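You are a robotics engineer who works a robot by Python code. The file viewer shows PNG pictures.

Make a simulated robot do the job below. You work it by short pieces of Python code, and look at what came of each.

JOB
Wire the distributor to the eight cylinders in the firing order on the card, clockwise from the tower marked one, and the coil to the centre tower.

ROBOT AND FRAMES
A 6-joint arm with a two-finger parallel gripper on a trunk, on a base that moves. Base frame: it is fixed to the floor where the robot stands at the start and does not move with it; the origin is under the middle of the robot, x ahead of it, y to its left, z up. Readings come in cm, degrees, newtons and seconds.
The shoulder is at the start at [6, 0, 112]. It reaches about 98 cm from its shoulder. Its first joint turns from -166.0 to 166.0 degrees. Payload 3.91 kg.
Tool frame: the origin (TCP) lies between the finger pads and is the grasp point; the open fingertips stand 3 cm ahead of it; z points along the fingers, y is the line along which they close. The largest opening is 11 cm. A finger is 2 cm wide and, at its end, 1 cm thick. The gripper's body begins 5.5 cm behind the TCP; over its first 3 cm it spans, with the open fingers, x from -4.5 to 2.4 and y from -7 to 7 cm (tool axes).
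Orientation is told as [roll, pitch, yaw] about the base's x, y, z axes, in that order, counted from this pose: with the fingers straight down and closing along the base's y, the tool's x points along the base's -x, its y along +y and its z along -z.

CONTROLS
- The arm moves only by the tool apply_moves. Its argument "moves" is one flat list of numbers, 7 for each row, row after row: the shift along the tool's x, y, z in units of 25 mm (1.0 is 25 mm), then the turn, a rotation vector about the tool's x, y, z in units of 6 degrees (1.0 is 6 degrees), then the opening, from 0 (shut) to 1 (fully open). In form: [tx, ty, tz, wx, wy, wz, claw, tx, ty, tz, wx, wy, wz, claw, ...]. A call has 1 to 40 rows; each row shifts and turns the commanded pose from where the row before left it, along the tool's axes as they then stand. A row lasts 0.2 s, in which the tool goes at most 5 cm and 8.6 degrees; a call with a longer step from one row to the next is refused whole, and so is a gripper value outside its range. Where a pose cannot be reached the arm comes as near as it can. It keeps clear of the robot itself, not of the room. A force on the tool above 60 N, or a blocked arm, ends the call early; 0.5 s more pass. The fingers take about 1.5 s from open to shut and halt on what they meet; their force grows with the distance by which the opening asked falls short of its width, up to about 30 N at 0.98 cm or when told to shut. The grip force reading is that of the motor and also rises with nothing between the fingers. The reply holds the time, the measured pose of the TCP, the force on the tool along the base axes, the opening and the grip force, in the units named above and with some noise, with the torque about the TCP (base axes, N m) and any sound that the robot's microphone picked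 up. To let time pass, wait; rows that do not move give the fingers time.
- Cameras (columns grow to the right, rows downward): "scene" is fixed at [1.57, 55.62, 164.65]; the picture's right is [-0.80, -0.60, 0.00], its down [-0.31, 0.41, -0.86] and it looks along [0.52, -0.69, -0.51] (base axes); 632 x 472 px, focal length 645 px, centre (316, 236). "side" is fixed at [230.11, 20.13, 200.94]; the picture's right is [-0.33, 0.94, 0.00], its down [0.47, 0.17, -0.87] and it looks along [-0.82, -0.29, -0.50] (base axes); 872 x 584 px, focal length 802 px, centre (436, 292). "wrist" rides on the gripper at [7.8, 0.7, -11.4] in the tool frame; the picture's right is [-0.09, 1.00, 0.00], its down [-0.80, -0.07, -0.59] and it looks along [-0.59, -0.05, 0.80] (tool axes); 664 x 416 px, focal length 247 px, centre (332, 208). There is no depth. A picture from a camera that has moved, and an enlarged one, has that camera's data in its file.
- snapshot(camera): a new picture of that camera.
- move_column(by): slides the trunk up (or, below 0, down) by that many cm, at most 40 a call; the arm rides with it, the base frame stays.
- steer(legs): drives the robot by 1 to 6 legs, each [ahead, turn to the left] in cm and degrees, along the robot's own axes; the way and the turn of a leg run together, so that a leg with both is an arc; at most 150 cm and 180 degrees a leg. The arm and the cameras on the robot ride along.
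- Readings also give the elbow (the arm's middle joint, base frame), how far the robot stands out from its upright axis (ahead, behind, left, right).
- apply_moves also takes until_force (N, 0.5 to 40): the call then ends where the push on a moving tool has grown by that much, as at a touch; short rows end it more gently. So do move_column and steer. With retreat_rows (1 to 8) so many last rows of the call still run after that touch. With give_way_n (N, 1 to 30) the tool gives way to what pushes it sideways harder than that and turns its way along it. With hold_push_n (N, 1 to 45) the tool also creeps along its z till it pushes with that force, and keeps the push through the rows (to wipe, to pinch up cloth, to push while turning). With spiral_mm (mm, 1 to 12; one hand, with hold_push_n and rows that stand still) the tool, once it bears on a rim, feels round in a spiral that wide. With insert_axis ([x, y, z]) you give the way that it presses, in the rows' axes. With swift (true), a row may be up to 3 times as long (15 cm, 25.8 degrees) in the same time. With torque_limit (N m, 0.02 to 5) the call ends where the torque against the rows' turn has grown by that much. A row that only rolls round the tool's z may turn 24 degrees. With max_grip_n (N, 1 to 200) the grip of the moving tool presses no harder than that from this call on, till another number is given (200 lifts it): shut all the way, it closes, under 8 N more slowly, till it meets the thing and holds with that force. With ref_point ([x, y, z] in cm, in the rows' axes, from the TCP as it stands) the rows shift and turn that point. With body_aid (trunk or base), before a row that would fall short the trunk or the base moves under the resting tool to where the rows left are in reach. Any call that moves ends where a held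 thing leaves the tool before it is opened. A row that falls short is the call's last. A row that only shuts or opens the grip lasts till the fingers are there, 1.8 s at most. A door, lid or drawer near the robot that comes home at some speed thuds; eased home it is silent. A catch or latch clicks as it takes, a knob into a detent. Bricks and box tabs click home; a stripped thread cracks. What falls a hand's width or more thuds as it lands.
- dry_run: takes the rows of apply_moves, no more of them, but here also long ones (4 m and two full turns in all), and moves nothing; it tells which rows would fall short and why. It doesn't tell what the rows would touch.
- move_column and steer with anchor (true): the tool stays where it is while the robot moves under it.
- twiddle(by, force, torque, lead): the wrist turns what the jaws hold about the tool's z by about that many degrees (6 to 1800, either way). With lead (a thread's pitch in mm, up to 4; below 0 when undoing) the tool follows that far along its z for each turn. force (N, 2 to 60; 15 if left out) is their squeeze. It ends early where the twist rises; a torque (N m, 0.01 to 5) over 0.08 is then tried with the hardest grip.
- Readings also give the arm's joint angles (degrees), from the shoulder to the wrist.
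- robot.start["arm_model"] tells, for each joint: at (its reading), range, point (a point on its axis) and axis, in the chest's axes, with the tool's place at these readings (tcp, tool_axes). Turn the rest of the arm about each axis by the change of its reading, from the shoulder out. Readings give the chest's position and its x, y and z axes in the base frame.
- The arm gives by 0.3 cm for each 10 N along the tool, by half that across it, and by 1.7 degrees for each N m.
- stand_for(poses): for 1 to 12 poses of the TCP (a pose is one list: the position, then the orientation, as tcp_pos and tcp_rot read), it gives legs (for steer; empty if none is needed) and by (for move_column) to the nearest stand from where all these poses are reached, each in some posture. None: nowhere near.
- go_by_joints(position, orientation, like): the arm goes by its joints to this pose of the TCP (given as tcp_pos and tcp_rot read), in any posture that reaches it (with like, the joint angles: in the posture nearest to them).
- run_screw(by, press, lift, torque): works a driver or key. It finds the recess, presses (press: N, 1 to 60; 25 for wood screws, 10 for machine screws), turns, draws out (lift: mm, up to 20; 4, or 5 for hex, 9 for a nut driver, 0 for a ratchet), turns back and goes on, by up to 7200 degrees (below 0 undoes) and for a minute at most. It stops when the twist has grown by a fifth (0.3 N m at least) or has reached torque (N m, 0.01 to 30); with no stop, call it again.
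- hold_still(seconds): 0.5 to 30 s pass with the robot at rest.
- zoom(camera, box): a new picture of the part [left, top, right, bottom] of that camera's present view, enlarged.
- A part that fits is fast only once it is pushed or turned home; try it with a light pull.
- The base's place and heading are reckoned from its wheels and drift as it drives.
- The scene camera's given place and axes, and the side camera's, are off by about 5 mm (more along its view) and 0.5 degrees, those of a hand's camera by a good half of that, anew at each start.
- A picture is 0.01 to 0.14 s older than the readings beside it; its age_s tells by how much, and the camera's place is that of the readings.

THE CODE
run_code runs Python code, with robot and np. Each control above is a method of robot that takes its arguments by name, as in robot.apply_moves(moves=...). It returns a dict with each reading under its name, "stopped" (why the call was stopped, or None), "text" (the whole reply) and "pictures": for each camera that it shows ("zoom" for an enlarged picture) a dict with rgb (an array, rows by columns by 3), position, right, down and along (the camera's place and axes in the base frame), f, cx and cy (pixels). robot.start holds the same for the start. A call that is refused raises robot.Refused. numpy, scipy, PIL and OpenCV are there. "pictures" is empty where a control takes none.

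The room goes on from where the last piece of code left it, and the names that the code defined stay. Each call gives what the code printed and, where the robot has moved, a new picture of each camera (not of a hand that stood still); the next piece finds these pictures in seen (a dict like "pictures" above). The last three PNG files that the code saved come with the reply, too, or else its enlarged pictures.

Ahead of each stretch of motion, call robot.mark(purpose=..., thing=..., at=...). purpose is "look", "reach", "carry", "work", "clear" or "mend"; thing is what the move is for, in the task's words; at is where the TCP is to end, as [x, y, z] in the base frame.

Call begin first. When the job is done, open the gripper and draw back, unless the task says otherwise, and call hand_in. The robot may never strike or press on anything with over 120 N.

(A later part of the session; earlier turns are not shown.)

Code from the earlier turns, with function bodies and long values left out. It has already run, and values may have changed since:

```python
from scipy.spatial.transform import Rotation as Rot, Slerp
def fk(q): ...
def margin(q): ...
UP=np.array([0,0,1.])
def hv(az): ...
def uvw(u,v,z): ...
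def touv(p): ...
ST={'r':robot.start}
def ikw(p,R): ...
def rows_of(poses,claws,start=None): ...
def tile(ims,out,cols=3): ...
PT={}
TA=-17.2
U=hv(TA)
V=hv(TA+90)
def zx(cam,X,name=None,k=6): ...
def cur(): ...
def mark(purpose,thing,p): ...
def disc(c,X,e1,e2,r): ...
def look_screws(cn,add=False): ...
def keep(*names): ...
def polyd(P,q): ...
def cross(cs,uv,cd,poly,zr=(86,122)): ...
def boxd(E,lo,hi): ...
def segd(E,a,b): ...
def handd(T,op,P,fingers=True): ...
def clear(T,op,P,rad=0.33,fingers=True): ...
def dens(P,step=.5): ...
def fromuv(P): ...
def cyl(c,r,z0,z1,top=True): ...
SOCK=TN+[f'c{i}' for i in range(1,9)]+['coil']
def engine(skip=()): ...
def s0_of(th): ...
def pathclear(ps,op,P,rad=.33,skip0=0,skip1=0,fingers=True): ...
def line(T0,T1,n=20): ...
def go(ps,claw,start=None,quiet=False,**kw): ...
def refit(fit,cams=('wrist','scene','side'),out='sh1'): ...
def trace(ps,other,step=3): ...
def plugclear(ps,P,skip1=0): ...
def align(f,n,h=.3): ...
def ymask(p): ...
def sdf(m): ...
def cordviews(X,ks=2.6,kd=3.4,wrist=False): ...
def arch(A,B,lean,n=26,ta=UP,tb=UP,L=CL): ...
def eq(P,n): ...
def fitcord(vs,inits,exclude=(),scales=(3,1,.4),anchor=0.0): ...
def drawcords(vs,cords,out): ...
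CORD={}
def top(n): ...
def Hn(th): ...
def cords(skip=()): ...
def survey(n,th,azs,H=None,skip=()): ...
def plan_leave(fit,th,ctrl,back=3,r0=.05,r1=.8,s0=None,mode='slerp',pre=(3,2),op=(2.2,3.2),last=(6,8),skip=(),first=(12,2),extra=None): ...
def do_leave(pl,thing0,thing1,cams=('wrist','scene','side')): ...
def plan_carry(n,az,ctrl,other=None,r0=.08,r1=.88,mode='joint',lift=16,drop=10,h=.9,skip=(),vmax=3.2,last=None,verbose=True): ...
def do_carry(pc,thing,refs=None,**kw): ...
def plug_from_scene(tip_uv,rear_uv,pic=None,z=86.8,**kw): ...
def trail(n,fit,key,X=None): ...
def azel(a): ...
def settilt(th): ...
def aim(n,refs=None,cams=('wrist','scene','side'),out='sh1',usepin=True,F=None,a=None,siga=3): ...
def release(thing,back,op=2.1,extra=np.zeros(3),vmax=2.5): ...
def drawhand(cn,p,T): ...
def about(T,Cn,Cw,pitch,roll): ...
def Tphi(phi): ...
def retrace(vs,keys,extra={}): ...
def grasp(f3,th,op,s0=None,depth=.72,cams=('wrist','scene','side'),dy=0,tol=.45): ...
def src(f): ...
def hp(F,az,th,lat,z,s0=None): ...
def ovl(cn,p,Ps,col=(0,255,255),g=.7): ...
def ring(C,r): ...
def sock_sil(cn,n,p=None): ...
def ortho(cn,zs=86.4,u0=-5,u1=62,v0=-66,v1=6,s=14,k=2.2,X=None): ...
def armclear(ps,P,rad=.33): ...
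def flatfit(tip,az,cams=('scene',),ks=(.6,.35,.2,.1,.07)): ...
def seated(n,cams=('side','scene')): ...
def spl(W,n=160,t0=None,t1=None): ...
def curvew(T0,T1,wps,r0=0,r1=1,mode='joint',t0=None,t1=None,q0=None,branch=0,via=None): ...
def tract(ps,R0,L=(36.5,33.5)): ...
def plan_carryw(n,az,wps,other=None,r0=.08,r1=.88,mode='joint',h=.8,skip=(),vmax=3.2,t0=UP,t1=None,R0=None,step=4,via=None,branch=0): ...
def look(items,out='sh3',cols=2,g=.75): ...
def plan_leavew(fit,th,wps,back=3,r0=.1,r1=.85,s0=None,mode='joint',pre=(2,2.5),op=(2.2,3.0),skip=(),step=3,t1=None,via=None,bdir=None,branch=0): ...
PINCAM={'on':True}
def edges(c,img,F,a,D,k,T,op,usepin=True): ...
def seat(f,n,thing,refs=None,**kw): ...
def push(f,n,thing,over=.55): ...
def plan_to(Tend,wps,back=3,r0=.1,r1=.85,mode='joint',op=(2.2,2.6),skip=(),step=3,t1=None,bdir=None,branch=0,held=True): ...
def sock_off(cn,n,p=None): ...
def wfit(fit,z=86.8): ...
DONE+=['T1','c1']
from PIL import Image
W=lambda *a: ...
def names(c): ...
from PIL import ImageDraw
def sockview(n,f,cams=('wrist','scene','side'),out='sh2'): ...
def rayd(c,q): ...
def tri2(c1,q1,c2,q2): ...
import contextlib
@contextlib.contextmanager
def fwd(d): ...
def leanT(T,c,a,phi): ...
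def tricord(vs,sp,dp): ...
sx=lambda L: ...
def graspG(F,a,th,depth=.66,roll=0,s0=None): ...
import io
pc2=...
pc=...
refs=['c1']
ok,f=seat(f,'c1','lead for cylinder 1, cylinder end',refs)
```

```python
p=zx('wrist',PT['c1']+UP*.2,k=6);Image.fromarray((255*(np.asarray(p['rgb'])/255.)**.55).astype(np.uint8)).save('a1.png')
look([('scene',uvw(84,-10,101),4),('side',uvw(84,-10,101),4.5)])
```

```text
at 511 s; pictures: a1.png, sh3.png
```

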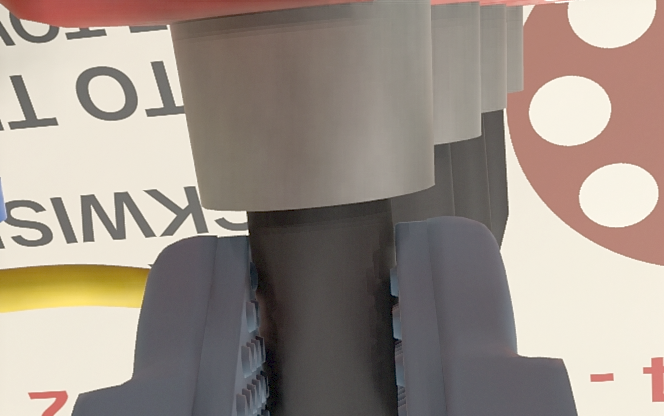

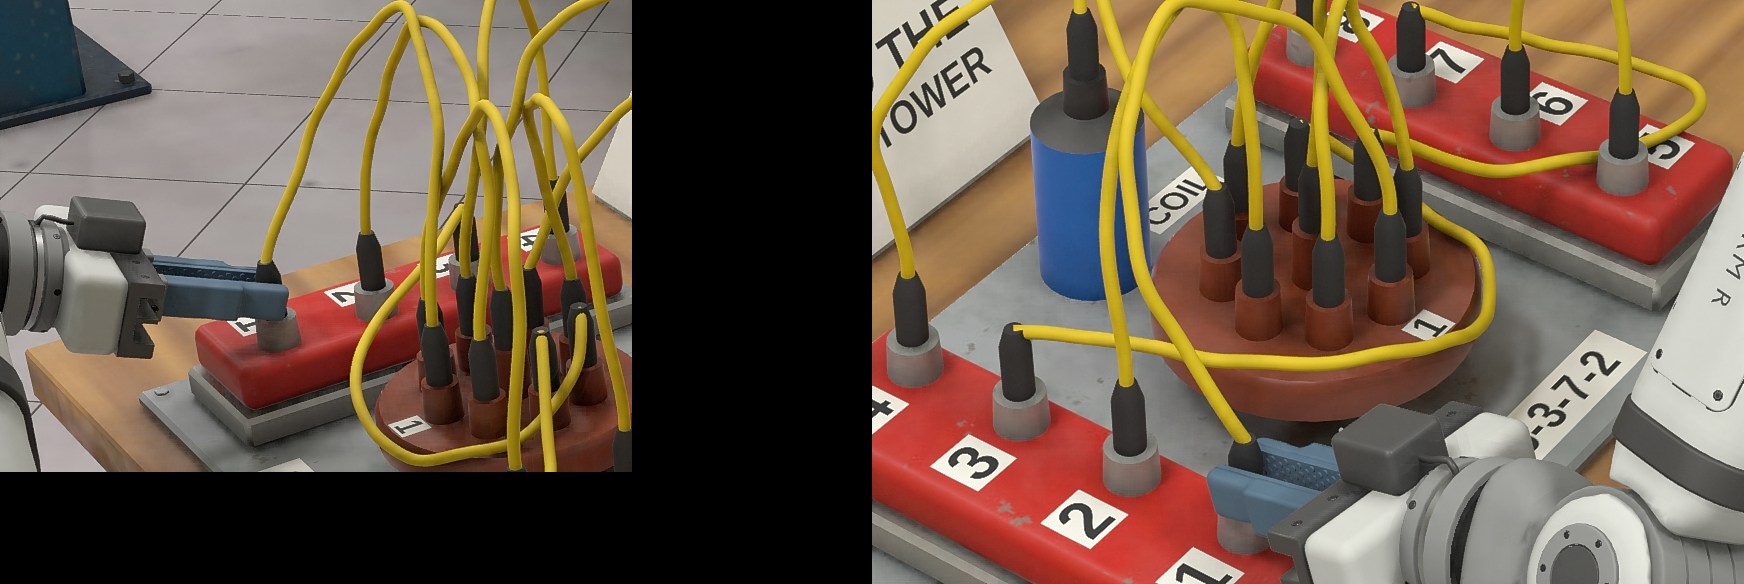

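```python
CORD['1']=arch(top('T1'),top('c1'),0)
Tc=ST['cmd'];Tend=(uvw(90,8,109),Rot.from_rotvec(UP*np.radians(-12)).as_matrix()@Tc[1])
pl=plan_to(Tend,[uvw(91.6,2.5,102)],back=4,r0=.2,r1=1,mode='slerp',op=(2.4,6),step=1)
ops=np.array([np.interp(np.linalg.norm(p-pl['Trel'][0]),[0,4,16],[2.4,2.6,8]) for p,_ in pl['ps']])
dr_=robot.dry_run(moves=rows_of(pl['ps'],ops/11,start=ST['cmd']))['text'];print(dr_)
if pl['ok'] and 'every row' in dr_:
    mark('clear','lead for cylinder 1, cylinder end',Tend[0])
    go([pl['Trel'],pl['Trel']],[0,2.4/11],start=pl['Tc'])
    r=go(pl['ps'],ops/11,start=pl['Trel'])
```

```text
rows 9 margin 23.2 min|q5| 71.7 max dq [2. 2. 2. 4. 5. 2.] end [-91.  47.  84. -61.  92. 136.]
cords ((4.0, 'fing'), 2) engine ((3.9, 'fing'), 2) arm (16.8, 0) (17.1, 0)
[90. -6. 97.] cam [93.  8. 93.] tool -97 -20 [-79.  56.  89. -81.  72. 144.] (1.3, 'fing') (0.3, 'fing')
[91. -4. 97.] cam [93. 10. 93.] tool -97 -20 [-80.  55.  89. -80.  73. 144.] (1.8, 'fing') (1.4, 'fing')
[91. -2. 98.] cam [94. 12. 94.] tool -97 -20 [-83.  54.  90. -77.  74. 143.] (4.0, 'fing') (3.9, 'fing')
[ 91.   1. 100.] cam [94. 15. 96.] tool -98 -20 [-85.  53.  89. -74.  77. 141.] (6.5, 'fing') (6.6, 'fing')
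[ 92.   3. 102.] cam [95. 17. 99.] tool -101 -20 [-87.  51.  87. -70.  81. 139.] (8.9, 'fing') (9.5, 'fing')
[ 91.   5. 105.] cam [ 96.  19. 101.] tool -105 -20 [-89.  50.  85. -66.  85. 137.] (10.6, 'fing') (11.8, 'fing')
[ 91.   6. 107.] cam [ 96.  20. 103.] tool -107 -20 [-90.  48.  84. -63.  89. 136.] (12.0, 'fing') (13.8, 'fing')
[ 90.   7. 108.] cam [ 96.  21. 105.] tool -109 -20 [-91.  47.  84. -62.  91. 136.] (12.9, 'fing') (15.1, 'fing')
[ 90.   8. 109.] cam [ 96.  21. 105.] tool -109 -20 [-91.  47.  84. -61.  92. 136.] (13.4, 'fing') (15.9, 'fing')
[ 90.   8. 109.] cam [ 96.  21. 105.] tool -109 -20 [-91.  47.  84. -61.  92. 136.] (13.4, 'fing') (15.9, 'fing')
every row is in reach
t 511.8 stop None err [ 0.22 -0.1   0.01] [ 0.06  0.16 -0.25] F [0.2, 0.1, 0.3] Tq [-0.03, 0.03, 0.0] open 2.34 0.1 None
t 514.0 stop None err [0.14 0.   0.06] [-0.03  0.27 -0.1 ] F [0.0, -0.1, -0.3] Tq [-0.03, -0.01, 0.0] open 7.98 0.1 None
at 514 s; pictures: scene, wrist, side
```

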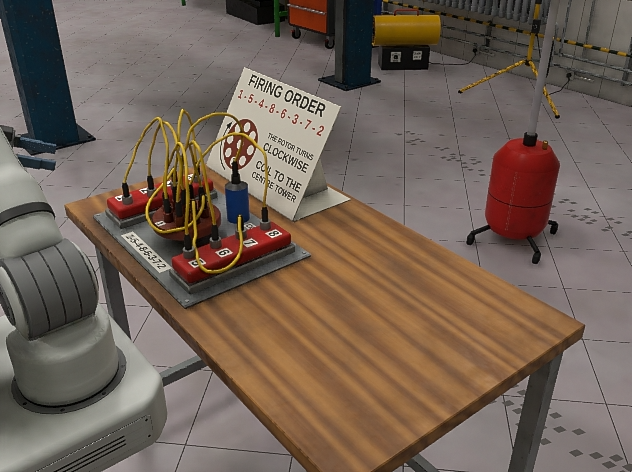

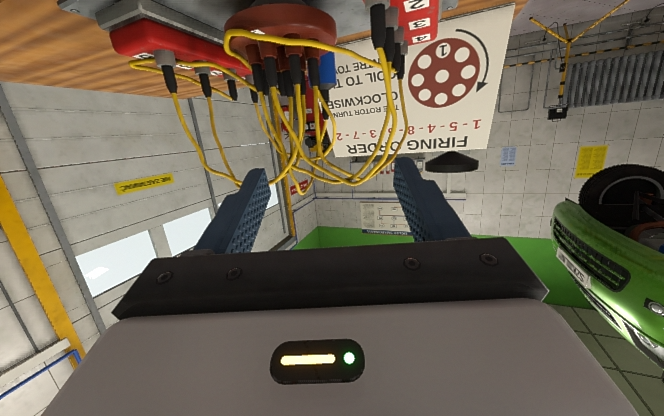

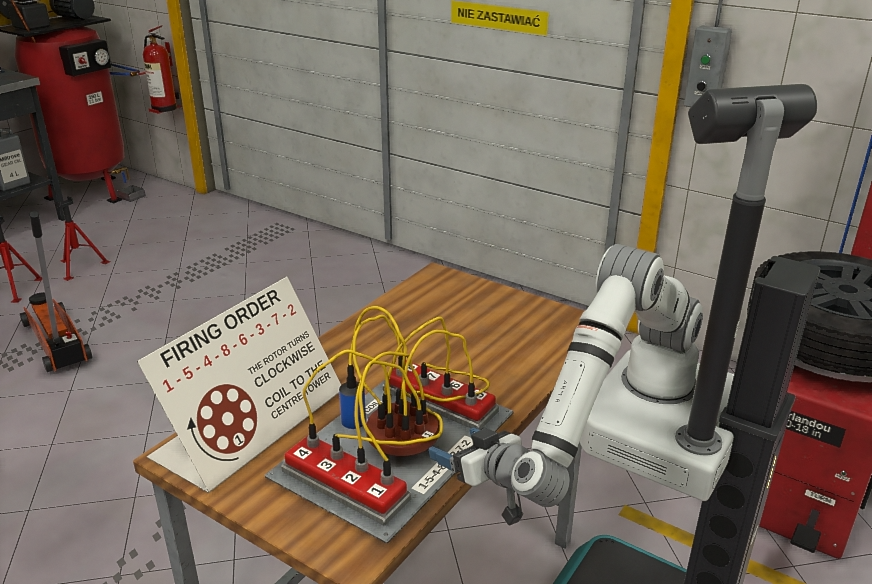

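```python
ims=[]
for n in ['T1','T5','T4','T8','T6','T3','T7','T2','TC','c1','c2','c3','c4','c5','c6','c7','c8','coil']:
    for cn in ('side','scene'):
        try:
            print(cn,end=' ');im=seated(n,(cn,))
            if cn=='side':
                ImageDraw.Draw(im[0]).text((8,8),n,fill=(255,255,255));ims.append(im[0].resize((300,300)))
        except Exception as e: print(n,'fit failed',e)
tile(ims,'sh1',6)
look([('side',uvw(75,-18,101),3.4),('scene',uvw(72,-18,101),2.7)])
look([('side',uvw(75,-17,97),6),('scene',uvw(75,-17,97),6),('wrist',uvw(75,-17,99),4)],out='sh2',g=.6)
```

```text
side T1 [ 0.  -0.1 -0. ] [-5.2 -1.3] [77]
scene T1 [-0.01 -0.04 -0.04] [ 0.1 -0.3] [95]
side T5 [-0.   -0.09 -0.04] [-2.  -1.3] [95]
scene T5 [-0.01 -0.08 -0.14] [-3.4  1.2] [82]
side T4 [ 0.   -0.1  -0.03] [-1.6 -1.5] [90]
scene T4 [-0.01 -0.07 -0.08] [-1.5  1.1] [56]
side T8 [ 0.   -0.13 -0.03] [1.6 2.1] [74]
scene T8 [-0.02 -0.04 -0.01] [0.3 2.9] [56]
side T6 [ 0.01 -0.02  0.15] [-0.6  1.7] [34]
scene T6 [-0.01 -0.09  0.1 ] [-1.   0.8] [78]
side T3 [ 0.   -0.09 -0.07] [1.6 1.4] [59]
scene T3 [-0.01 -0.02  0.07] [ 5.8 -5.1] [85]
side T7 [ 0.   -0.08 -0.04] [ 0.3 -0.1] [45]
scene T7 [-0.01 -0.02 -0.01] [ 1.6 -1.4] [84]
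side T2 [ 0.   -0.11 -0.04] [ 1.8 -0. ] [47]
scene T2 [-0.01 -0.05  0.02] [ 4.4 -2.6] [100]
side TC [ 0.   -0.08  0.07] [-4.6 -2.3] [43]
scene TC [-0.01 -0.07  0.01] [-1.4  0.4] [57]
side c1 [-0.   -0.   -0.01] [-1.1 -0.6] [93]
scene c1 [ 0.02  0.04 -0.04] [-1.5  0.6] [109]
side c2 [ 0.   -0.01 -0.03] [0.9 0.7] [99]
scene c2 [ 0.02  0.02 -0.03] [-0.7  0.9] [107]
side c3 [ 0.01 -0.02 -0.04] [1.  1.3] [98]
scene c3 [0.01 0.02 0.01] [-2.2  1.4] [56]
side c4 [-0.   -0.    0.05] [1.3 0.3] [99]
scene c4 [0.02 0.02 0.07] [ 0.  -0.2] [32]
side c5 [ 0.   -0.02 -0.02] [0.6 0.2] [97]
scene c5 [ 0.   -0.   -0.01] [ 1.7 -1.6] [88]
side c6 [ 0.   -0.03 -0.  ] [0.6 0.8] [100]
scene c6 [-0.   -0.   -0.03] [0.1 0.9] [100]
side c7 [ 0.   -0.01 -0.01] [1.6 0.7] [97]
scene c7 [-0.   -0.01 -0.02] [-0.1 -0.1] [102]
side c8 [-0.   -0.    0.06] [-0.   0.2] [27]
scene c8 [ 0.01  0.01 -0.03] [-0.9  1.3] [105]
side coil [-0.    0.   -0.04] [1.4 0.5] [85]
scene coil [ 0.02  0.01 -0.04] [-0.9  1.1] [106]
at 514 s; pictures: sh1.png, sh3.png, sh2.png
```

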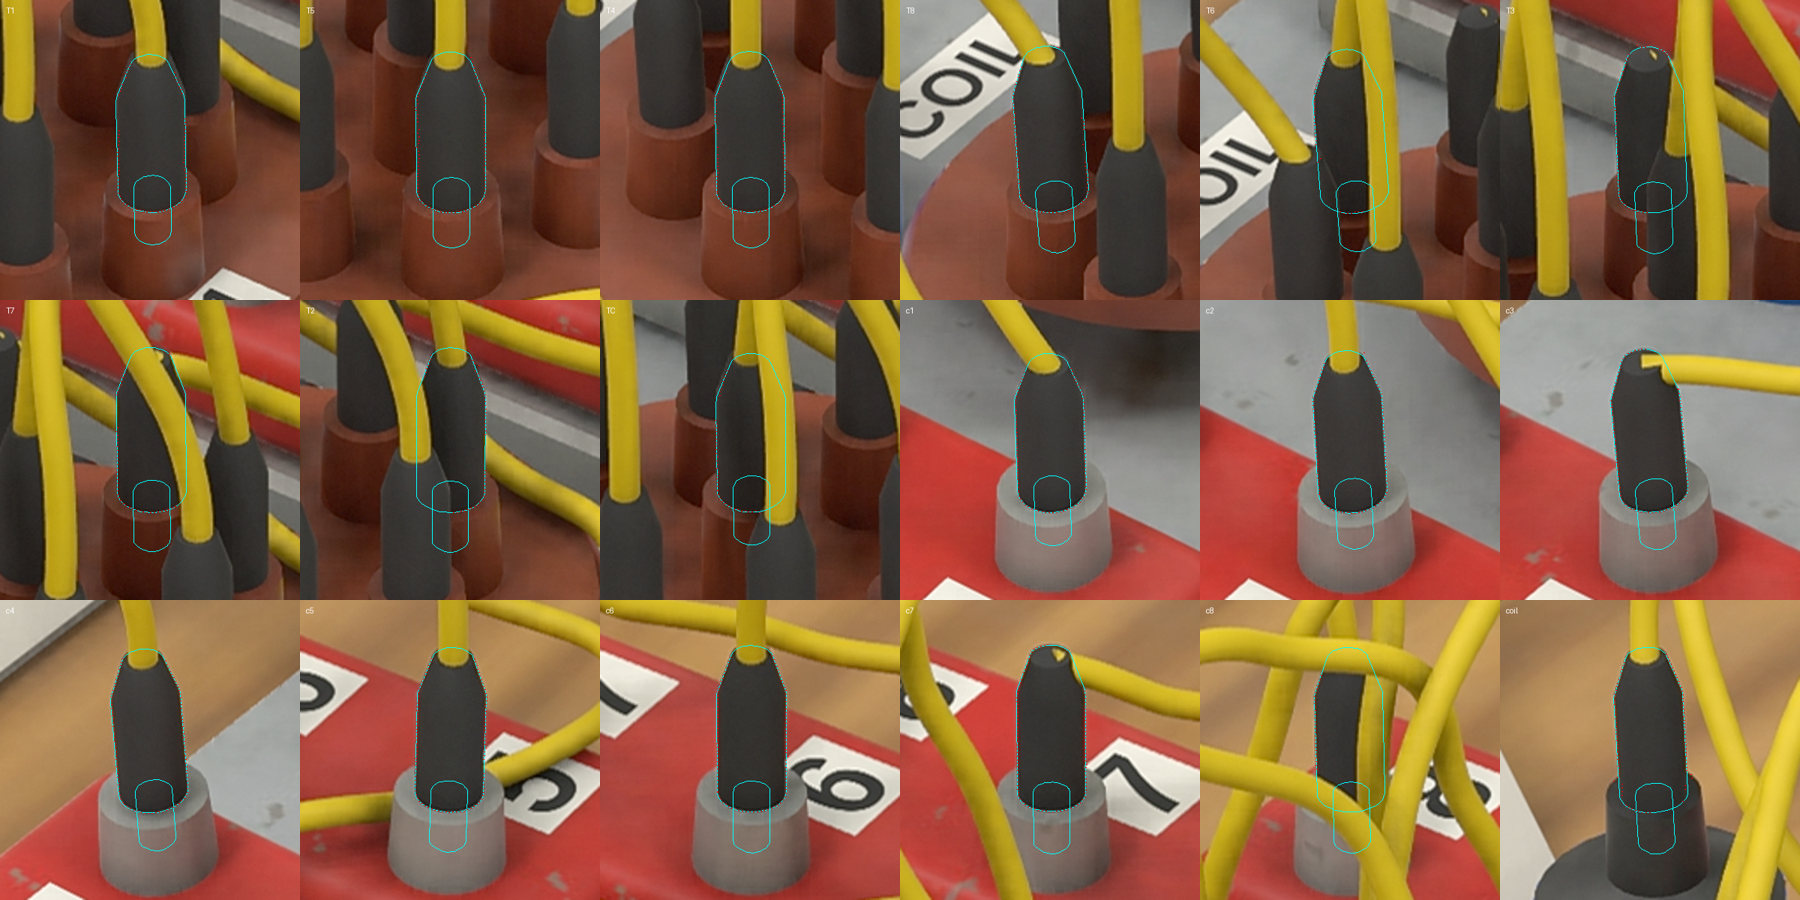

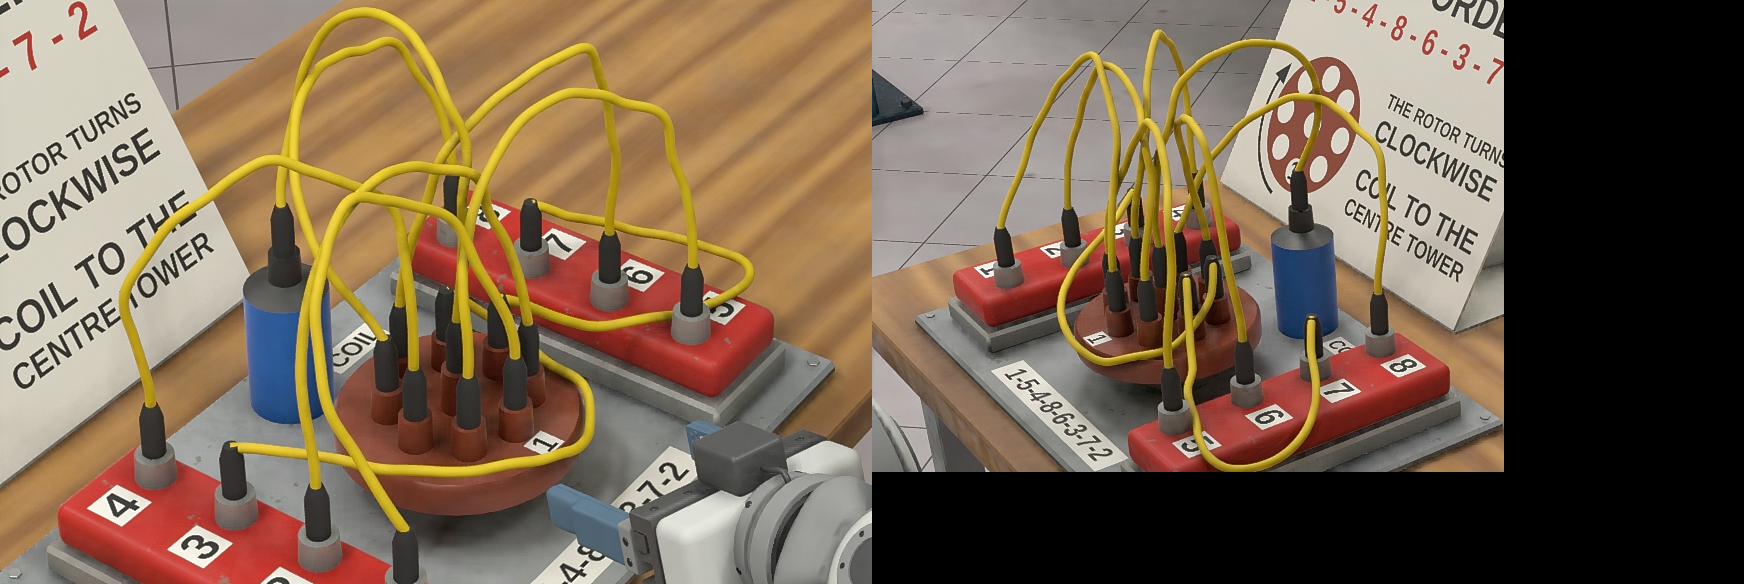

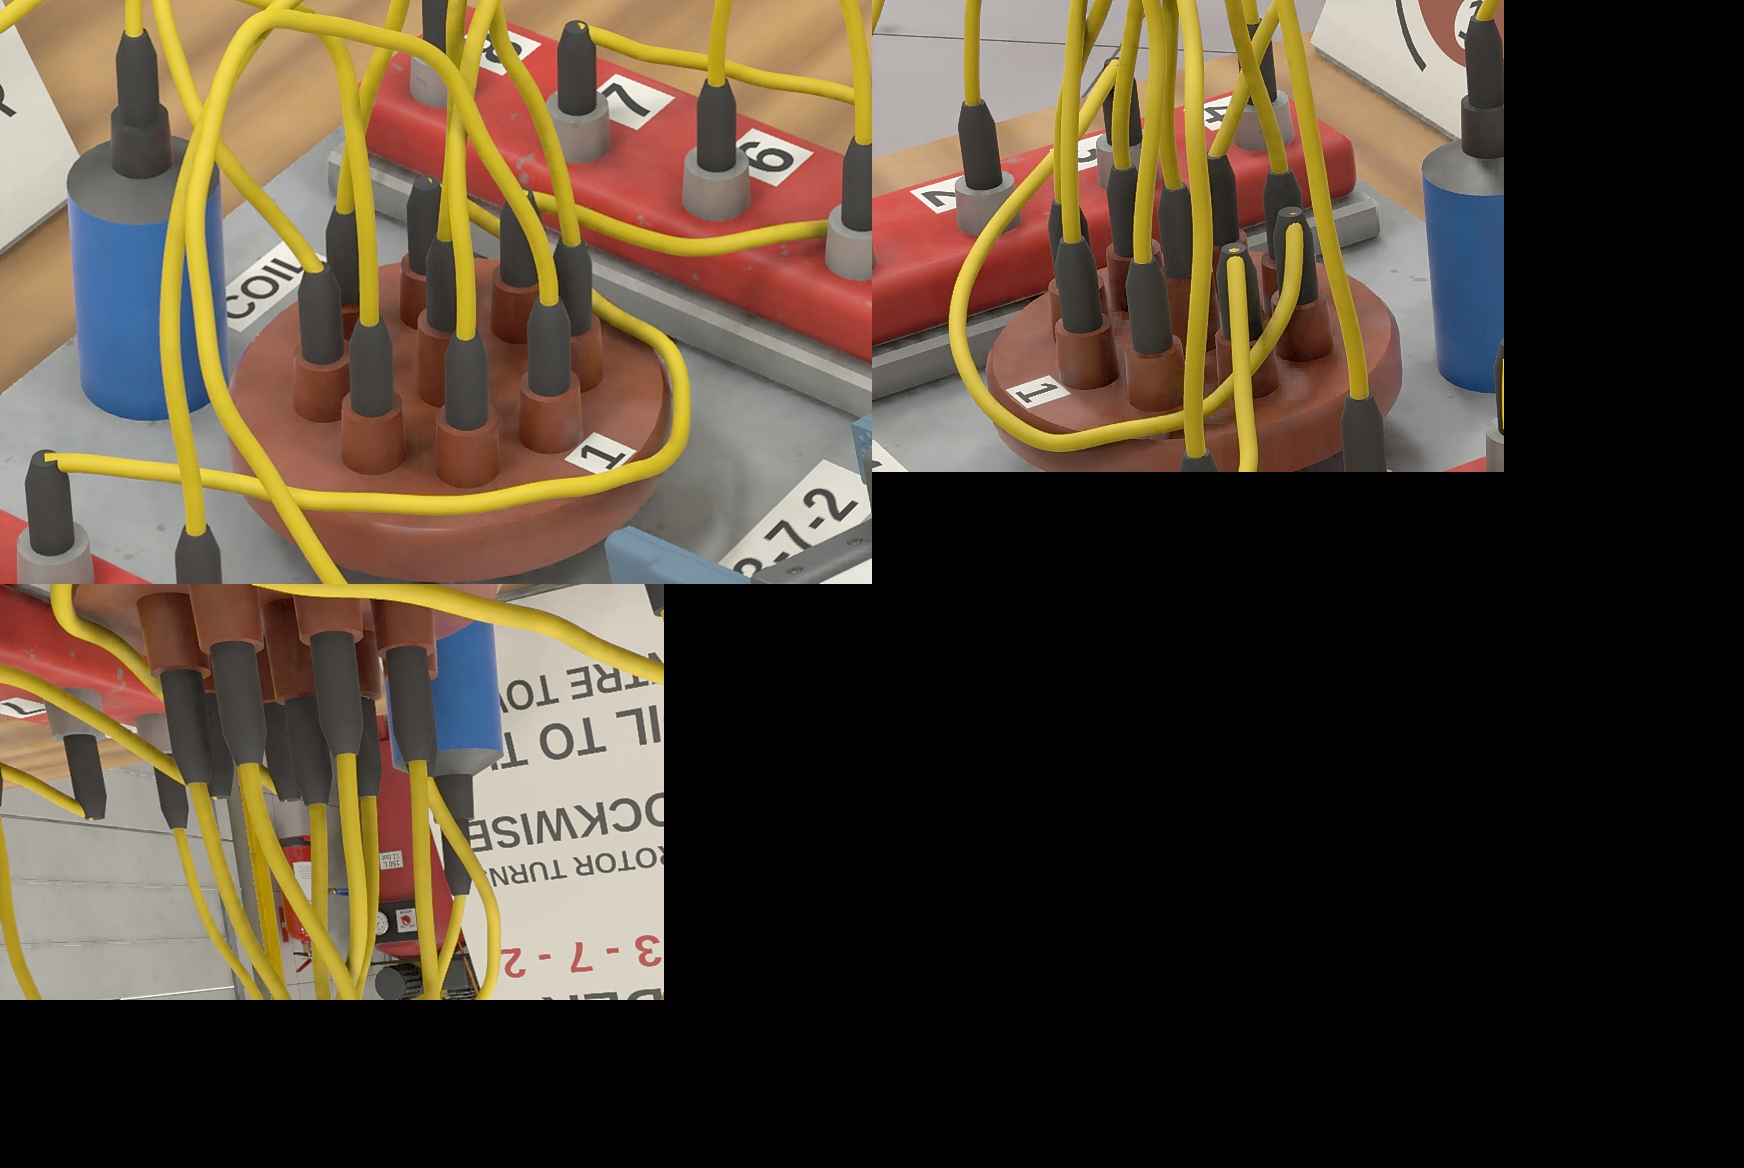

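```python
vs=[('scene',zx('scene',uvw(72,-18,101),k=2.7)),('side',zx('side',uvw(75,-18,101),k=3.4))]
CORD['1']=tricord(vs,[(1112-872,270),(1113-872,230),(1121-872,190),(1118-872,140),(1105-872,90),(1093-872,55),(1065-872,72),(1035-872,130),(1015-872,180),(1003-872,228)],[(515,358),(510,325),(485,275),(465,225),(440,208),(400,202),(362,196),(335,222),(316,285),(320,365),(335,425),(370,475),(404,530)])
CORD['5']=tricord(vs,[(1169-872,367),(1171-872,280),(1168-872,210),(1165-872,150),(1150-872,120),(1138-872,135),(1120-872,180),(1106-872,220),(1108-872,250)],[(692,268),(690,225),(675,175),(668,120),(645,106),(580,92),(540,100),(505,135),(480,190),(468,260),(468,378)])
for k in ('1','5','2','6','8','C','4'):
    CORD[k]=fitcord(vs,[CORD[k]],scales=(.6,.3),anchor=.5)[0];print(k,touv(CORD[k])[::2].round(0).tolist())
drawcords(vs,CORD,'sh2')
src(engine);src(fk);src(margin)
```

```text
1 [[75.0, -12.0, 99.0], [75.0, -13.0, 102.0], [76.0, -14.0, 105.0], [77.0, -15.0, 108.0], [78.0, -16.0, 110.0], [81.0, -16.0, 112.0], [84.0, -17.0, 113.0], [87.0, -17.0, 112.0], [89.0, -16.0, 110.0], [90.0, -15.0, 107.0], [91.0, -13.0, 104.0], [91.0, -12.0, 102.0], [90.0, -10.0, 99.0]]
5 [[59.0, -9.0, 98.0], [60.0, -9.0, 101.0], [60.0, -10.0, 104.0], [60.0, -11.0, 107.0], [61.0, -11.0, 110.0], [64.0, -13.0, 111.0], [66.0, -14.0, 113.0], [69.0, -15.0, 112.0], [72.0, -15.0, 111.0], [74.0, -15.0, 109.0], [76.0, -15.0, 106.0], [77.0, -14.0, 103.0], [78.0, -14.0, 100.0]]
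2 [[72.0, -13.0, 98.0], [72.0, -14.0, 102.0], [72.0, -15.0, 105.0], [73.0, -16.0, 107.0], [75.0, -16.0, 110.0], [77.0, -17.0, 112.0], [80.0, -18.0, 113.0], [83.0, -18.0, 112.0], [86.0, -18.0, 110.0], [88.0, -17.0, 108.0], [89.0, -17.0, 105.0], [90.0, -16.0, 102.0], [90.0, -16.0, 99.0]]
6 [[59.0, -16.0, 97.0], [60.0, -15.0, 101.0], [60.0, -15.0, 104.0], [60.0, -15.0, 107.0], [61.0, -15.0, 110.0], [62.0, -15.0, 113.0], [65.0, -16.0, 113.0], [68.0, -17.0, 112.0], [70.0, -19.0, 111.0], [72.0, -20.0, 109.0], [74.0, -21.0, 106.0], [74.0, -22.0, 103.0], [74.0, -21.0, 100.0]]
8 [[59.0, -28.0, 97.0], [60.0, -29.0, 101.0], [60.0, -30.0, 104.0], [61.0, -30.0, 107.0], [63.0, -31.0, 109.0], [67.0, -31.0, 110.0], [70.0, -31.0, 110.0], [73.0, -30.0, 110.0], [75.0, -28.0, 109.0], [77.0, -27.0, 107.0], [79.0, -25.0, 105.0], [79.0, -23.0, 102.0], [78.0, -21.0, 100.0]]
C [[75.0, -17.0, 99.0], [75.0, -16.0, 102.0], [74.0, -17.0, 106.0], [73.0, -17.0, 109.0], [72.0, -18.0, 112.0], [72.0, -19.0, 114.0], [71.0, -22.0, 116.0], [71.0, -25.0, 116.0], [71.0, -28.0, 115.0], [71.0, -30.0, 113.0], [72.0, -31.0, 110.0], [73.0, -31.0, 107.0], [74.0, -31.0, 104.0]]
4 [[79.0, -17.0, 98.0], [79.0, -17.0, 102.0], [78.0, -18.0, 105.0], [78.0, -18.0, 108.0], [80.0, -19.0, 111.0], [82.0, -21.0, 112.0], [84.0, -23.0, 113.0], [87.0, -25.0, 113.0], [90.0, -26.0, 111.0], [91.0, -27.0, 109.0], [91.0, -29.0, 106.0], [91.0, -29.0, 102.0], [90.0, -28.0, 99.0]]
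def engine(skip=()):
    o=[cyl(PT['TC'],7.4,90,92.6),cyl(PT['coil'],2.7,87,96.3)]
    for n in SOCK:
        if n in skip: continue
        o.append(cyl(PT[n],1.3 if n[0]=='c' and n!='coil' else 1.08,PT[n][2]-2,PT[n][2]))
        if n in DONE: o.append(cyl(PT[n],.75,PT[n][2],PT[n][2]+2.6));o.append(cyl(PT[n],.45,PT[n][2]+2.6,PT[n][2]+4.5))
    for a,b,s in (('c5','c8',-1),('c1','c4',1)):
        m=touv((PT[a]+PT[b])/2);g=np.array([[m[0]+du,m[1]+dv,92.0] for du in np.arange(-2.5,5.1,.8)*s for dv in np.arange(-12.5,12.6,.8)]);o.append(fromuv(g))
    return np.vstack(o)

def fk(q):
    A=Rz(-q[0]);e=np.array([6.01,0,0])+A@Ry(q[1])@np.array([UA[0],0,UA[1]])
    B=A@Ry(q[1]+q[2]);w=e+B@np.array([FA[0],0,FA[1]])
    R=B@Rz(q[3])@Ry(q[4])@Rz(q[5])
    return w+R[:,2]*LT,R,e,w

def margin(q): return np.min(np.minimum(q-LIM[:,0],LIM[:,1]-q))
at 514 s; pictures: sh2.png
```

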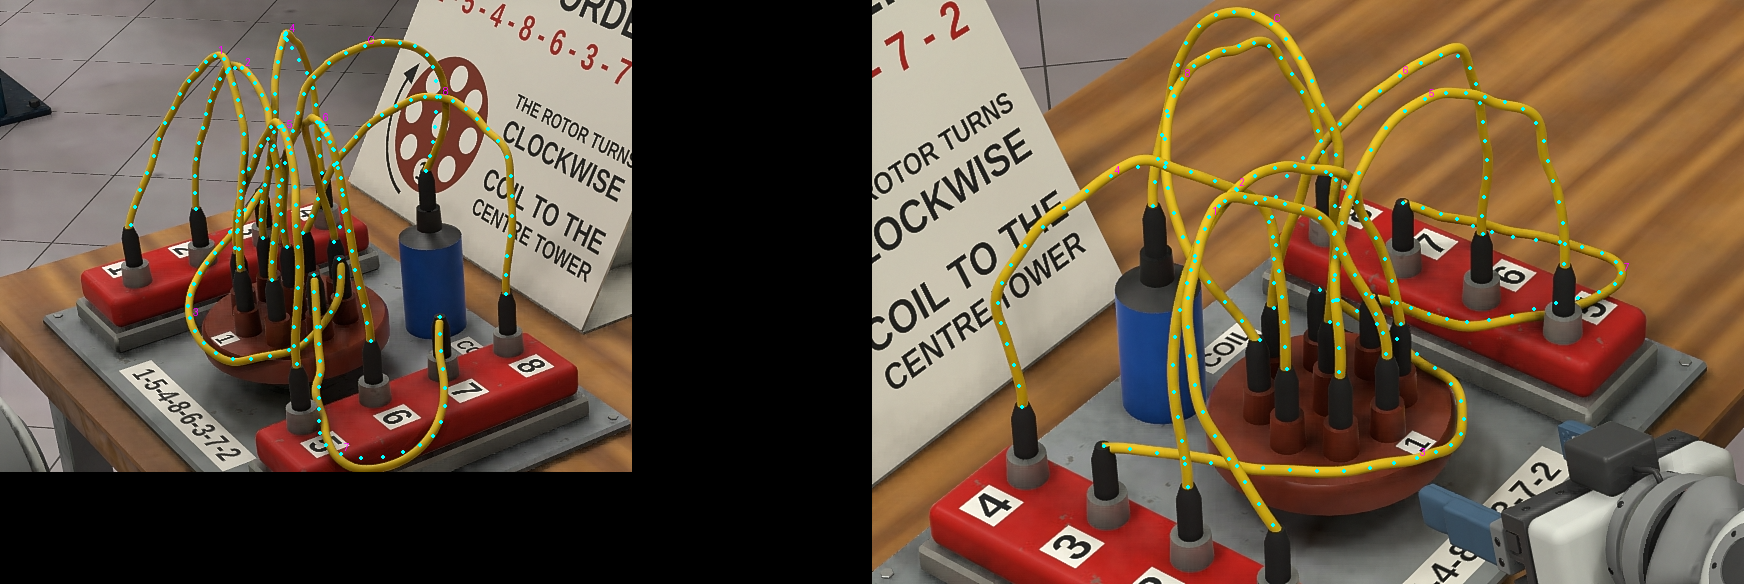

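```python
PT6=PT['T6']-V*.07
EN=engine(['T6']);EN=EN[np.linalg.norm((EN-PT6)[:,:2],axis=1)<22]
CO=cords();CO=CO[~((np.linalg.norm((CO-PT6)[:,:2],axis=1)<1.2)&(CO[:,2]<100.5))]
def gripT(az,el,flip,roll=0,zc=97.0,xo=0,zt=2.3):
    z=hv(TA+az)*np.cos(np.radians(el))-UP*np.sin(np.radians(el));x=-UP-z*(-UP@z);x/=np.linalg.norm(x)
    x=Rot.from_rotvec(z*np.radians(roll+180*flip)).apply(x);R=np.column_stack([x,np.cross(z,x),z])
    c=PT6.copy();c[2]=zc;return c-R@np.array([xo,0,zt]),R
res=[]
for az in range(-20,61,4):
  for el in range(20,66,5):
    for flip in (0,1):
      for roll in (-12,0,12):
        T=gripT(az,el,flip,roll);s=ikw(*T)
        if not s or max(margin(q) for q in s)<4: continue
        ce=clear(T,2.1,EN,0);cc=clear(T,2.1,CO)
        if ce[0]<0: continue
        for b in (2,4,7,10,14):
            Tb=(T[0]-T[1][:,2]*b,T[1]);ce=min(ce,clear(Tb,2.1,EN,0));cc=min(cc,clear(Tb,2.1,CO))
        res.append((cc[0],ce[0],az,el,flip,roll,cc[1],ce[1],[q.round(0).tolist() for q in s]))
res.sort(key=lambda r:-min(r[0]+.5,r[1]*3))
for r_ in res[:25]: print(r_)
```

```text
(-0.9, 0.0, 16, 60, 0, 12, 'box', 'fing', [[-31.0, 40.0, 97.0, 44.0, 44.0, -95.0], [-31.0, 40.0, 97.0, -136.0, -44.0, 85.0]])
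(-1.0, 0.1, 12, 60, 0, 12, 'body', 'fing', [[-31.0, 39.0, 98.0, 45.0, 42.0, -93.0], [-31.0, 39.0, 98.0, -135.0, -42.0, 87.0]])
(-1.3, 0.1, 12, 60, 1, 12, 'cam', 'fing', [[-31.0, 39.0, 98.0, 45.0, 42.0, 87.0], [-31.0, 39.0, 98.0, -135.0, -42.0, -93.0]])
(-1.3, 0.2, 20, 65, 0, 12, 'body', 'fing', [[-32.0, 40.0, 94.0, 35.0, 46.0, -90.0], [-32.0, 40.0, 94.0, -145.0, -46.0, 90.0]])
(-1.4, 0.2, 8, 60, 0, 12, 'body', 'fing', [[-31.0, 38.0, 100.0, 47.0, 39.0, -91.0], [-31.0, 38.0, 100.0, -133.0, -39.0, 89.0]])
(-1.4, 0.2, 8, 60, 1, 12, 'body', 'fing', [[-31.0, 38.0, 100.0, 47.0, 39.0, 89.0], [-31.0, 38.0, 100.0, -133.0, -39.0, -91.0]])
(-1.4, -0.0, 12, 65, 0, 0, 'body', 'fing', [[-33.0, 39.0, 97.0, 37.0, 41.0, -96.0], [-33.0, 39.0, 97.0, -143.0, -41.0, 84.0]])
(-1.4, -0.0, 12, 65, 1, 0, 'body', 'fing', [[-33.0, 39.0, 97.0, 37.0, 41.0, 84.0], [-33.0, 39.0, 97.0, -143.0, -41.0, -96.0]])
(-1.4, 0.0, 16, 60, 1, 12, 'cam', 'fing', [[-31.0, 40.0, 97.0, 44.0, 44.0, 85.0], [-31.0, 40.0, 97.0, -136.0, -44.0, -95.0]])
(-1.4, 0.1, 24, 65, 0, 12, 'wrist', 'fing', [[-32.0, 41.0, 92.0, 34.0, 48.0, -93.0], [-32.0, 41.0, 92.0, -146.0, -48.0, 87.0]])
(-1.4, 0.1, 24, 65, 1, 12, 'wrist', 'fing', [[-32.0, 41.0, 92.0, 34.0, 48.0, 87.0], [-32.0, 41.0, 92.0, -146.0, -48.0, -93.0]])
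(-1.5, 0.0, 0, 55, 0, 12, 'body', 'fing', [[-30.0, 37.0, 105.0, 60.0, 34.0, -97.0], [-30.0, 37.0, 105.0, -120.0, -34.0, 83.0]])
(-1.5, 0.2, 20, 65, 1, 12, 'cam', 'fing', [[-32.0, 40.0, 94.0, 35.0, 46.0, 90.0], [-32.0, 40.0, 94.0, -145.0, -46.0, -90.0]])
(-1.6, 0.3, 16, 65, 0, 12, 'body', 'fing', [[-32.0, 39.0, 95.0, 36.0, 44.0, -87.0], [-32.0, 39.0, 95.0, -144.0, -44.0, 93.0]])
(-1.6, 0.3, 16, 65, 1, 12, 'body', 'fing', [[-32.0, 39.0, 95.0, 36.0, 44.0, 93.0], [-32.0, 39.0, 95.0, -144.0, -44.0, -87.0]])
(-1.7, 0.2, 4, 60, 0, 12, 'body', 'fing', [[-32.0, 37.0, 101.0, 48.0, 36.0, -88.0], [-32.0, 37.0, 101.0, -132.0, -36.0, 92.0]])
(-1.7, 0.2, 4, 60, 1, 12, 'body', 'fing', [[-32.0, 37.0, 101.0, 48.0, 36.0, 92.0], [-32.0, 37.0, 101.0, -132.0, -36.0, -88.0]])
(-1.8, 0.1, 8, 65, 0, 0, 'body', 'fing', [[-33.0, 38.0, 98.0, 37.0, 39.0, -93.0], [-33.0, 38.0, 98.0, -143.0, -39.0, 87.0]])
(-1.8, 0.1, 8, 65, 1, 0, 'body', 'fing', [[-33.0, 38.0, 98.0, 37.0, 39.0, 87.0], [-33.0, 38.0, 98.0, -143.0, -39.0, -93.0]])
(-1.8, -0.0, 44, 60, 1, 12, 'body', 'fing', [[-31.0, 46.0, 84.0, 33.0, 62.0, 70.0], [-31.0, 46.0, 84.0, -147.0, -62.0, -110.0]])
(-1.9, 0.4, 12, 65, 0, 12, 'body', 'fing', [[-33.0, 39.0, 97.0, 37.0, 41.0, -84.0], [-33.0, 39.0, 97.0, -143.0, -41.0, 96.0]])
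(-1.9, 0.4, 12, 65, 1, 12, 'body', 'fing', [[-33.0, 39.0, 97.0, 37.0, 41.0, 96.0], [-33.0, 39.0, 97.0, -143.0, -41.0, -84.0]])
(-2.0, 0.0, -12, 60, 0, -12, 'body', 'fing', [[-34.0, 35.0, 106.0, 53.0, 26.0, -102.0], [-34.0, 35.0, 106.0, -127.0, -26.0, 78.0]])
(-2.0, 0.0, -12, 60, 1, -12, 'body', 'fing', [[-34.0, 35.0, 106.0, 53.0, 26.0, 78.0], [-34.0, 35.0, 106.0, -127.0, -26.0, -102.0]])
(-2.0, 0.0, -4, 55, 0, 12, 'body', 'fing', [[-31.0, 36.0, 106.0, 63.0, 32.0, -96.0], [-31.0, 36.0, 106.0, -117.0, -32.0, 84.0]])
at 514 s; pictures: none, as the robot has not moved
```

```python
def cornerT(az,el,flip,roll=0,zc=97.6,over=.45):
    z=hv(TA+az)*np.cos(np.radians(el))-UP*np.sin(np.radians(el));x=-UP-z*(-UP@z);x/=np.linalg.norm(x)
    x=Rot.from_rotvec(z*np.radians(roll)).apply(x);c=PT6+hv(TA+az)*over;c[2]=zc;p=c-x*.97-z*3
    if flip: x=-x
    return p,np.column_stack([x,np.cross(z,x),z])
EN2=np.vstack([cyl(PT['TC'],7.4,90,92.6),cyl(PT['coil'],3,87,96.3)]+[x for n in SOCK if n!='T6' for x in (cyl(PT[n],1.3 if n[0]=='c' and n!='coil' else 1.08,PT[n][2]-2,PT[n][2]),cyl(PT[n],.75,PT[n][2],PT[n][2]+2.6),cyl(PT[n],.47,PT[n][2]+2.6,PT[n][2]+3.6))])
EN2=EN2[(np.linalg.norm((EN2-PT6)[:,:2],axis=1)<24)&(EN2[:,2]>93)]
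res=[]
for az in range(-12,33,2):
  for el in range(15,51,5):
    for flip in (0,1):
      for roll in (-10,0,10):
        T=cornerT(az,el,flip,roll);s=ikw(*T)
        if not s or max(margin(q) for q in s)<4: continue
        ce=clear(T,1.9,EN2,0);cc=clear(T,1.9,CO)
        if ce[0]<0 or cc[0]<-.5: continue
        for b in (1.5,3,5,7,10,14):
            Tb=(T[0]-T[1][:,2]*b,T[1]);ce=min(ce,clear(Tb,1.9,EN2,0));cc=min(cc,clear(Tb,1.9,CO))
        res.append((cc[0],ce[0],az,el,flip,roll,cc[1],ce[1],[q.round(0).tolist() for q in s]))
res.sort(key=lambda r:-min(r[0]+.3,r[1]*2))
for r_ in res[:25]: print(r_)
```

```text
(0.6, 0.8, 6, 30, 1, 10, 'fing', 'fing', [[-23.0, 42.0, 107.0, 88.0, 56.0, 47.0], [-23.0, 42.0, 107.0, -92.0, -56.0, -133.0]])
(0.6, 0.7, 6, 35, 0, 10, 'fing', 'cam', [[-25.0, 40.0, 106.0, 83.0, 51.0, -128.0], [-25.0, 40.0, 106.0, -97.0, -51.0, 52.0]])
(0.6, 1.1, 6, 35, 1, 10, 'fing', 'fing', [[-25.0, 40.0, 106.0, 83.0, 51.0, 52.0], [-25.0, 40.0, 106.0, -97.0, -51.0, -128.0]])
(0.6, 0.6, 8, 35, 0, 10, 'cam', 'cam', [[-24.0, 41.0, 105.0, 81.0, 53.0, -127.0], [-24.0, 41.0, 105.0, -99.0, -53.0, 53.0]])
(0.6, 1.1, 8, 35, 1, 10, 'fing', 'fing', [[-24.0, 41.0, 105.0, 81.0, 53.0, 53.0], [-24.0, 41.0, 105.0, -99.0, -53.0, -127.0]])
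(0.6, 1.2, 8, 40, 0, 10, 'fing', 'fing', [[-26.0, 40.0, 104.0, 75.0, 49.0, -121.0], [-26.0, 40.0, 104.0, -105.0, -49.0, 59.0]])
(0.6, 1.2, 10, 40, 0, 10, 'fing', 'fing', [[-25.0, 40.0, 103.0, 73.0, 50.0, -121.0], [-25.0, 40.0, 103.0, -107.0, -50.0, 59.0]])
(0.5, 0.6, 4, 25, 1, 10, 'body', 'fing', [[-22.0, 43.0, 108.0, 94.0, 59.0, 42.0], [-22.0, 43.0, 108.0, -86.0, -59.0, -138.0]])
(0.5, 0.8, 4, 30, 1, 10, 'body', 'fing', [[-24.0, 41.0, 108.0, 90.0, 54.0, 46.0], [-24.0, 41.0, 108.0, -90.0, -54.0, -134.0]])
(0.5, 0.9, 4, 35, 0, 10, 'body', 'cam', [[-25.0, 40.0, 107.0, 85.0, 50.0, -128.0], [-25.0, 40.0, 107.0, -95.0, -50.0, 52.0]])
(0.5, 1.1, 4, 35, 1, 10, 'body', 'fing', [[-25.0, 40.0, 107.0, 85.0, 50.0, 52.0], [-25.0, 40.0, 107.0, -95.0, -50.0, -128.0]])
(0.5, 1.2, 6, 40, 0, 10, 'fing', 'fing', [[-26.0, 39.0, 105.0, 77.0, 47.0, -122.0], [-26.0, 39.0, 105.0, -103.0, -47.0, 58.0]])
(0.4, 1.2, 4, 40, 0, 10, 'body', 'fing', [[-26.0, 39.0, 106.0, 79.0, 46.0, -122.0], [-26.0, 39.0, 106.0, -101.0, -46.0, 58.0]])
(0.4, 0.5, 6, 25, 1, 10, 'body', 'fing', [[-22.0, 44.0, 107.0, 91.0, 60.0, 43.0], [-22.0, 44.0, 107.0, -89.0, -60.0, -137.0]])
(0.4, 0.8, 8, 30, 1, 10, 'body', 'fing', [[-23.0, 42.0, 105.0, 85.0, 57.0, 48.0], [-23.0, 42.0, 105.0, -95.0, -57.0, -132.0]])
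(0.4, 0.6, 10, 35, 0, 10, 'body', 'cam', [[-24.0, 41.0, 103.0, 79.0, 54.0, -127.0], [-24.0, 41.0, 103.0, -101.0, -54.0, 53.0]])
(0.4, 1.0, 10, 35, 1, 10, 'body', 'fing', [[-24.0, 41.0, 103.0, 79.0, 54.0, 53.0], [-24.0, 41.0, 103.0, -101.0, -54.0, -127.0]])
(0.4, 1.3, 12, 40, 0, 10, 'body', 'fing', [[-25.0, 41.0, 102.0, 71.0, 52.0, -121.0], [-25.0, 41.0, 102.0, -109.0, -52.0, 59.0]])
(0.3, 0.3, 4, 25, 1, 0, 'fing', 'fing', [[-23.0, 43.0, 109.0, 94.0, 59.0, 31.0], [-23.0, 43.0, 109.0, -86.0, -59.0, -149.0]])
(0.3, 0.6, 4, 30, 1, 0, 'fing', 'fing', [[-24.0, 41.0, 108.0, 90.0, 54.0, 36.0], [-24.0, 41.0, 108.0, -90.0, -54.0, -144.0]])
(0.3, 0.5, 6, 30, 1, 0, 'fing', 'fing', [[-23.0, 42.0, 107.0, 88.0, 56.0, 37.0], [-23.0, 42.0, 107.0, -92.0, -56.0, -143.0]])
(0.3, 0.5, 8, 30, 1, 0, 'fing', 'fing', [[-23.0, 42.0, 106.0, 85.0, 57.0, 38.0], [-23.0, 42.0, 106.0, -95.0, -57.0, -142.0]])
(0.3, 0.6, 10, 35, 0, 0, 'fing', 'cam', [[-24.0, 41.0, 104.0, 79.0, 54.0, -137.0], [-24.0, 41.0, 104.0, -101.0, -54.0, 43.0]])
(0.3, 0.7, 10, 35, 1, 0, 'fing', 'fing', [[-24.0, 41.0, 104.0, 79.0, 54.0, 43.0], [-24.0, 41.0, 104.0, -101.0, -54.0, -137.0]])
(0.3, 0.9, 12, 40, 0, 0, 'fing', 'fing', [[-25.0, 41.0, 102.0, 72.0, 52.0, -131.0], [-25.0, 41.0, 102.0, -108.0, -52.0, 49.0]])
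at 514 s; pictures: none, as the robot has not moved
```

```python
CO7=CO
def parts(T,op,P,rad=.33): return {k:round(float(v.min()-rad),1) for k,v in handd(T,op,P).items()}
res=[]
for az in (4,5,6,7,8,9):
  for el in (30,32,34,36):
    for roll in (0,4,8):
        T=cornerT(az,el,1,roll,zc=97.3,over=.55);ce=clear(T,2.1,EN2,0);cc=clear(T,2.1,CO)
        cb=min(min(v for k,v in parts((T[0]-T[1][:,2]*b,T[1]),2.1,CO).items() if k!='fing') for b in np.arange(0,16,1.))
        res.append((cb,cc[0],ce[0],az,el,roll))
res.sort(key=lambda r:-min(r[0],r[1]+.6,r[2]*1.5+.2))
for r_ in res[:10]: print(r_)
_,_,_,azB,elB,rollB=res[0]
T6g=cornerT(azB,elB,1,rollB,zc=97.3,over=.55)
for b in (0,1,2,3,4,6,8,10,12,15,18):
    T=(T6g[0]-T6g[1][:,2]*b,T6g[1]);print(b,touv(T[0]).round(1),parts(T,2.1,CO),clear(T,2.1,EN2,0),ikw(*T)[0].round(0),armclear([T],CO)[0])
for k,P in CORD.items(): print(k,parts(T6g,2.1,dens(P)))
```

```text
(1.1, 0.5, 0.7, 6, 34, 4)
(1.0, 0.5, 0.6, 6, 32, 4)
(1.0, 0.7, 0.7, 6, 32, 8)
(1.0, 0.7, 0.8, 6, 34, 8)
(0.9, 0.4, 0.5, 5, 30, 4)
(0.9, 0.5, 0.6, 5, 32, 4)
(0.9, 0.4, 0.6, 6, 34, 0)
(0.9, 0.4, 0.5, 7, 34, 0)
(0.9, 0.5, 0.7, 7, 34, 4)
(0.9, 0.7, 0.8, 7, 34, 8)
0 [ 73.3 -21.3  99.8] {'fing': 0.5, 'body': 2.1, 'box': 5.0, 'flange': 3.2, 'wrist': 2.9, 'cam': 1.4} (0.7, 'fing') [-24.  41. 106.  84.  52.  45.] 3.0
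1 [ 72.5 -21.4 100.3] {'fing': 0.5, 'body': 1.9, 'box': 4.7, 'flange': 3.2, 'wrist': 3.5, 'cam': 1.7} (0.8, 'fing') [-24.  40. 107.  83.  53.  45.] 3.7
2 [ 71.7 -21.5 100.9] {'fing': 0.5, 'body': 1.3, 'box': 4.7, 'flange': 3.2, 'wrist': 4.1, 'cam': 2.1} (0.8, 'fing') [-23.  39. 107.  82.  53.  45.] 4.5
3 [ 70.9 -21.5 101.5] {'fing': 0.5, 'body': 1.1, 'box': 4.7, 'flange': 3.4, 'wrist': 4.8, 'cam': 2.8} (0.8, 'fing') [-22.  38. 108.  82.  54.  46.] 5.2
4 [ 70.  -21.6 102. ] {'fing': 0.8, 'body': 1.1, 'box': 4.7, 'flange': 3.6, 'wrist': 5.5, 'cam': 3.5} (1.1, 'fing') [-21.  38. 108.  81.  54.  46.] 6.0
6 [ 68.4 -21.8 103.1] {'fing': 2.1, 'body': 1.1, 'box': 4.7, 'flange': 4.4, 'wrist': 7.1, 'cam': 5.1} (2.4, 'fing') [-19.  36. 109.  79.  55.  47.] 7.6
8 [ 66.7 -22.  104.3] {'fing': 3.7, 'body': 1.1, 'box': 4.8, 'flange': 5.5, 'wrist': 8.7, 'cam': 6.8} (4.2, 'fing') [-17.  34. 110.  77.  57.  48.] 9.3
10 [ 65.1 -22.2 105.4] {'fing': 4.5, 'body': 1.1, 'box': 5.6, 'flange': 6.9, 'wrist': 10.4, 'cam': 8.2} (6.2, 'fing') [-15.  33. 110.  75.  58.  49.] 11.0
12 [ 63.4 -22.3 106.5] {'fing': 4.5, 'body': 2.0, 'box': 6.7, 'flange': 8.3, 'wrist': 12.2, 'cam': 9.6} (8.0, 'fing') [-14.  31. 110.  73.  59.  49.] 12.8
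15 [ 61.  -22.6 108.2] {'fing': 4.5, 'body': 4.7, 'box': 8.7, 'flange': 10.8, 'wrist': 15.0, 'cam': 12.0} (8.7, 'fing') [-11.  29. 110.  70.  62.  51.] 15.6
18 [ 58.5 -22.8 109.8] {'fing': 5.1, 'body': 7.6, 'box': 11.1, 'flange': 13.4, 'wrist': 17.8, 'cam': 14.5} (9.9, 'fing') [ -8.  28. 110.  67.  64.  52.] 18.4
8 {'fing': 1.3, 'body': 3.0, 'box': 5.0, 'flange': 3.6, 'wrist': 3.5, 'cam': 5.7}
6 {'fing': 0.5, 'body': 2.7, 'box': 5.2, 'flange': 3.2, 'wrist': 2.9, 'cam': 2.9}
C {'fing': 1.9, 'body': 3.9, 'box': 8.5, 'flange': 7.7, 'wrist': 8.9, 'cam': 1.4}
4 {'fing': 3.4, 'body': 8.0, 'box': 12.3, 'flange': 12.2, 'wrist': 16.1, 'cam': 9.6}
3 {'fing': 0.7, 'body': 4.6, 'box': 5.5, 'flange': 8.9, 'wrist': 13.7, 'cam': 12.6}
7 {'fing': 2.4, 'body': 3.7, 'box': 5.1, 'flange': 6.2, 'wrist': 7.9, 'cam': 12.0}
2 {'fing': 4.1, 'body': 2.1, 'box': 7.4, 'flange': 8.1, 'wrist': 12.0, 'cam': 7.4}
5 {'fing': 5.3, 'body': 4.5, 'box': 10.2, 'flange': 6.4, 'wrist': 6.2, 'cam': 5.8}
1 {'fing': 5.8, 'body': 6.2, 'box': 11.0, 'flange': 12.0, 'wrist': 15.8, 'cam': 10.4}
at 514 s; pictures: none, as the robot has not moved
```

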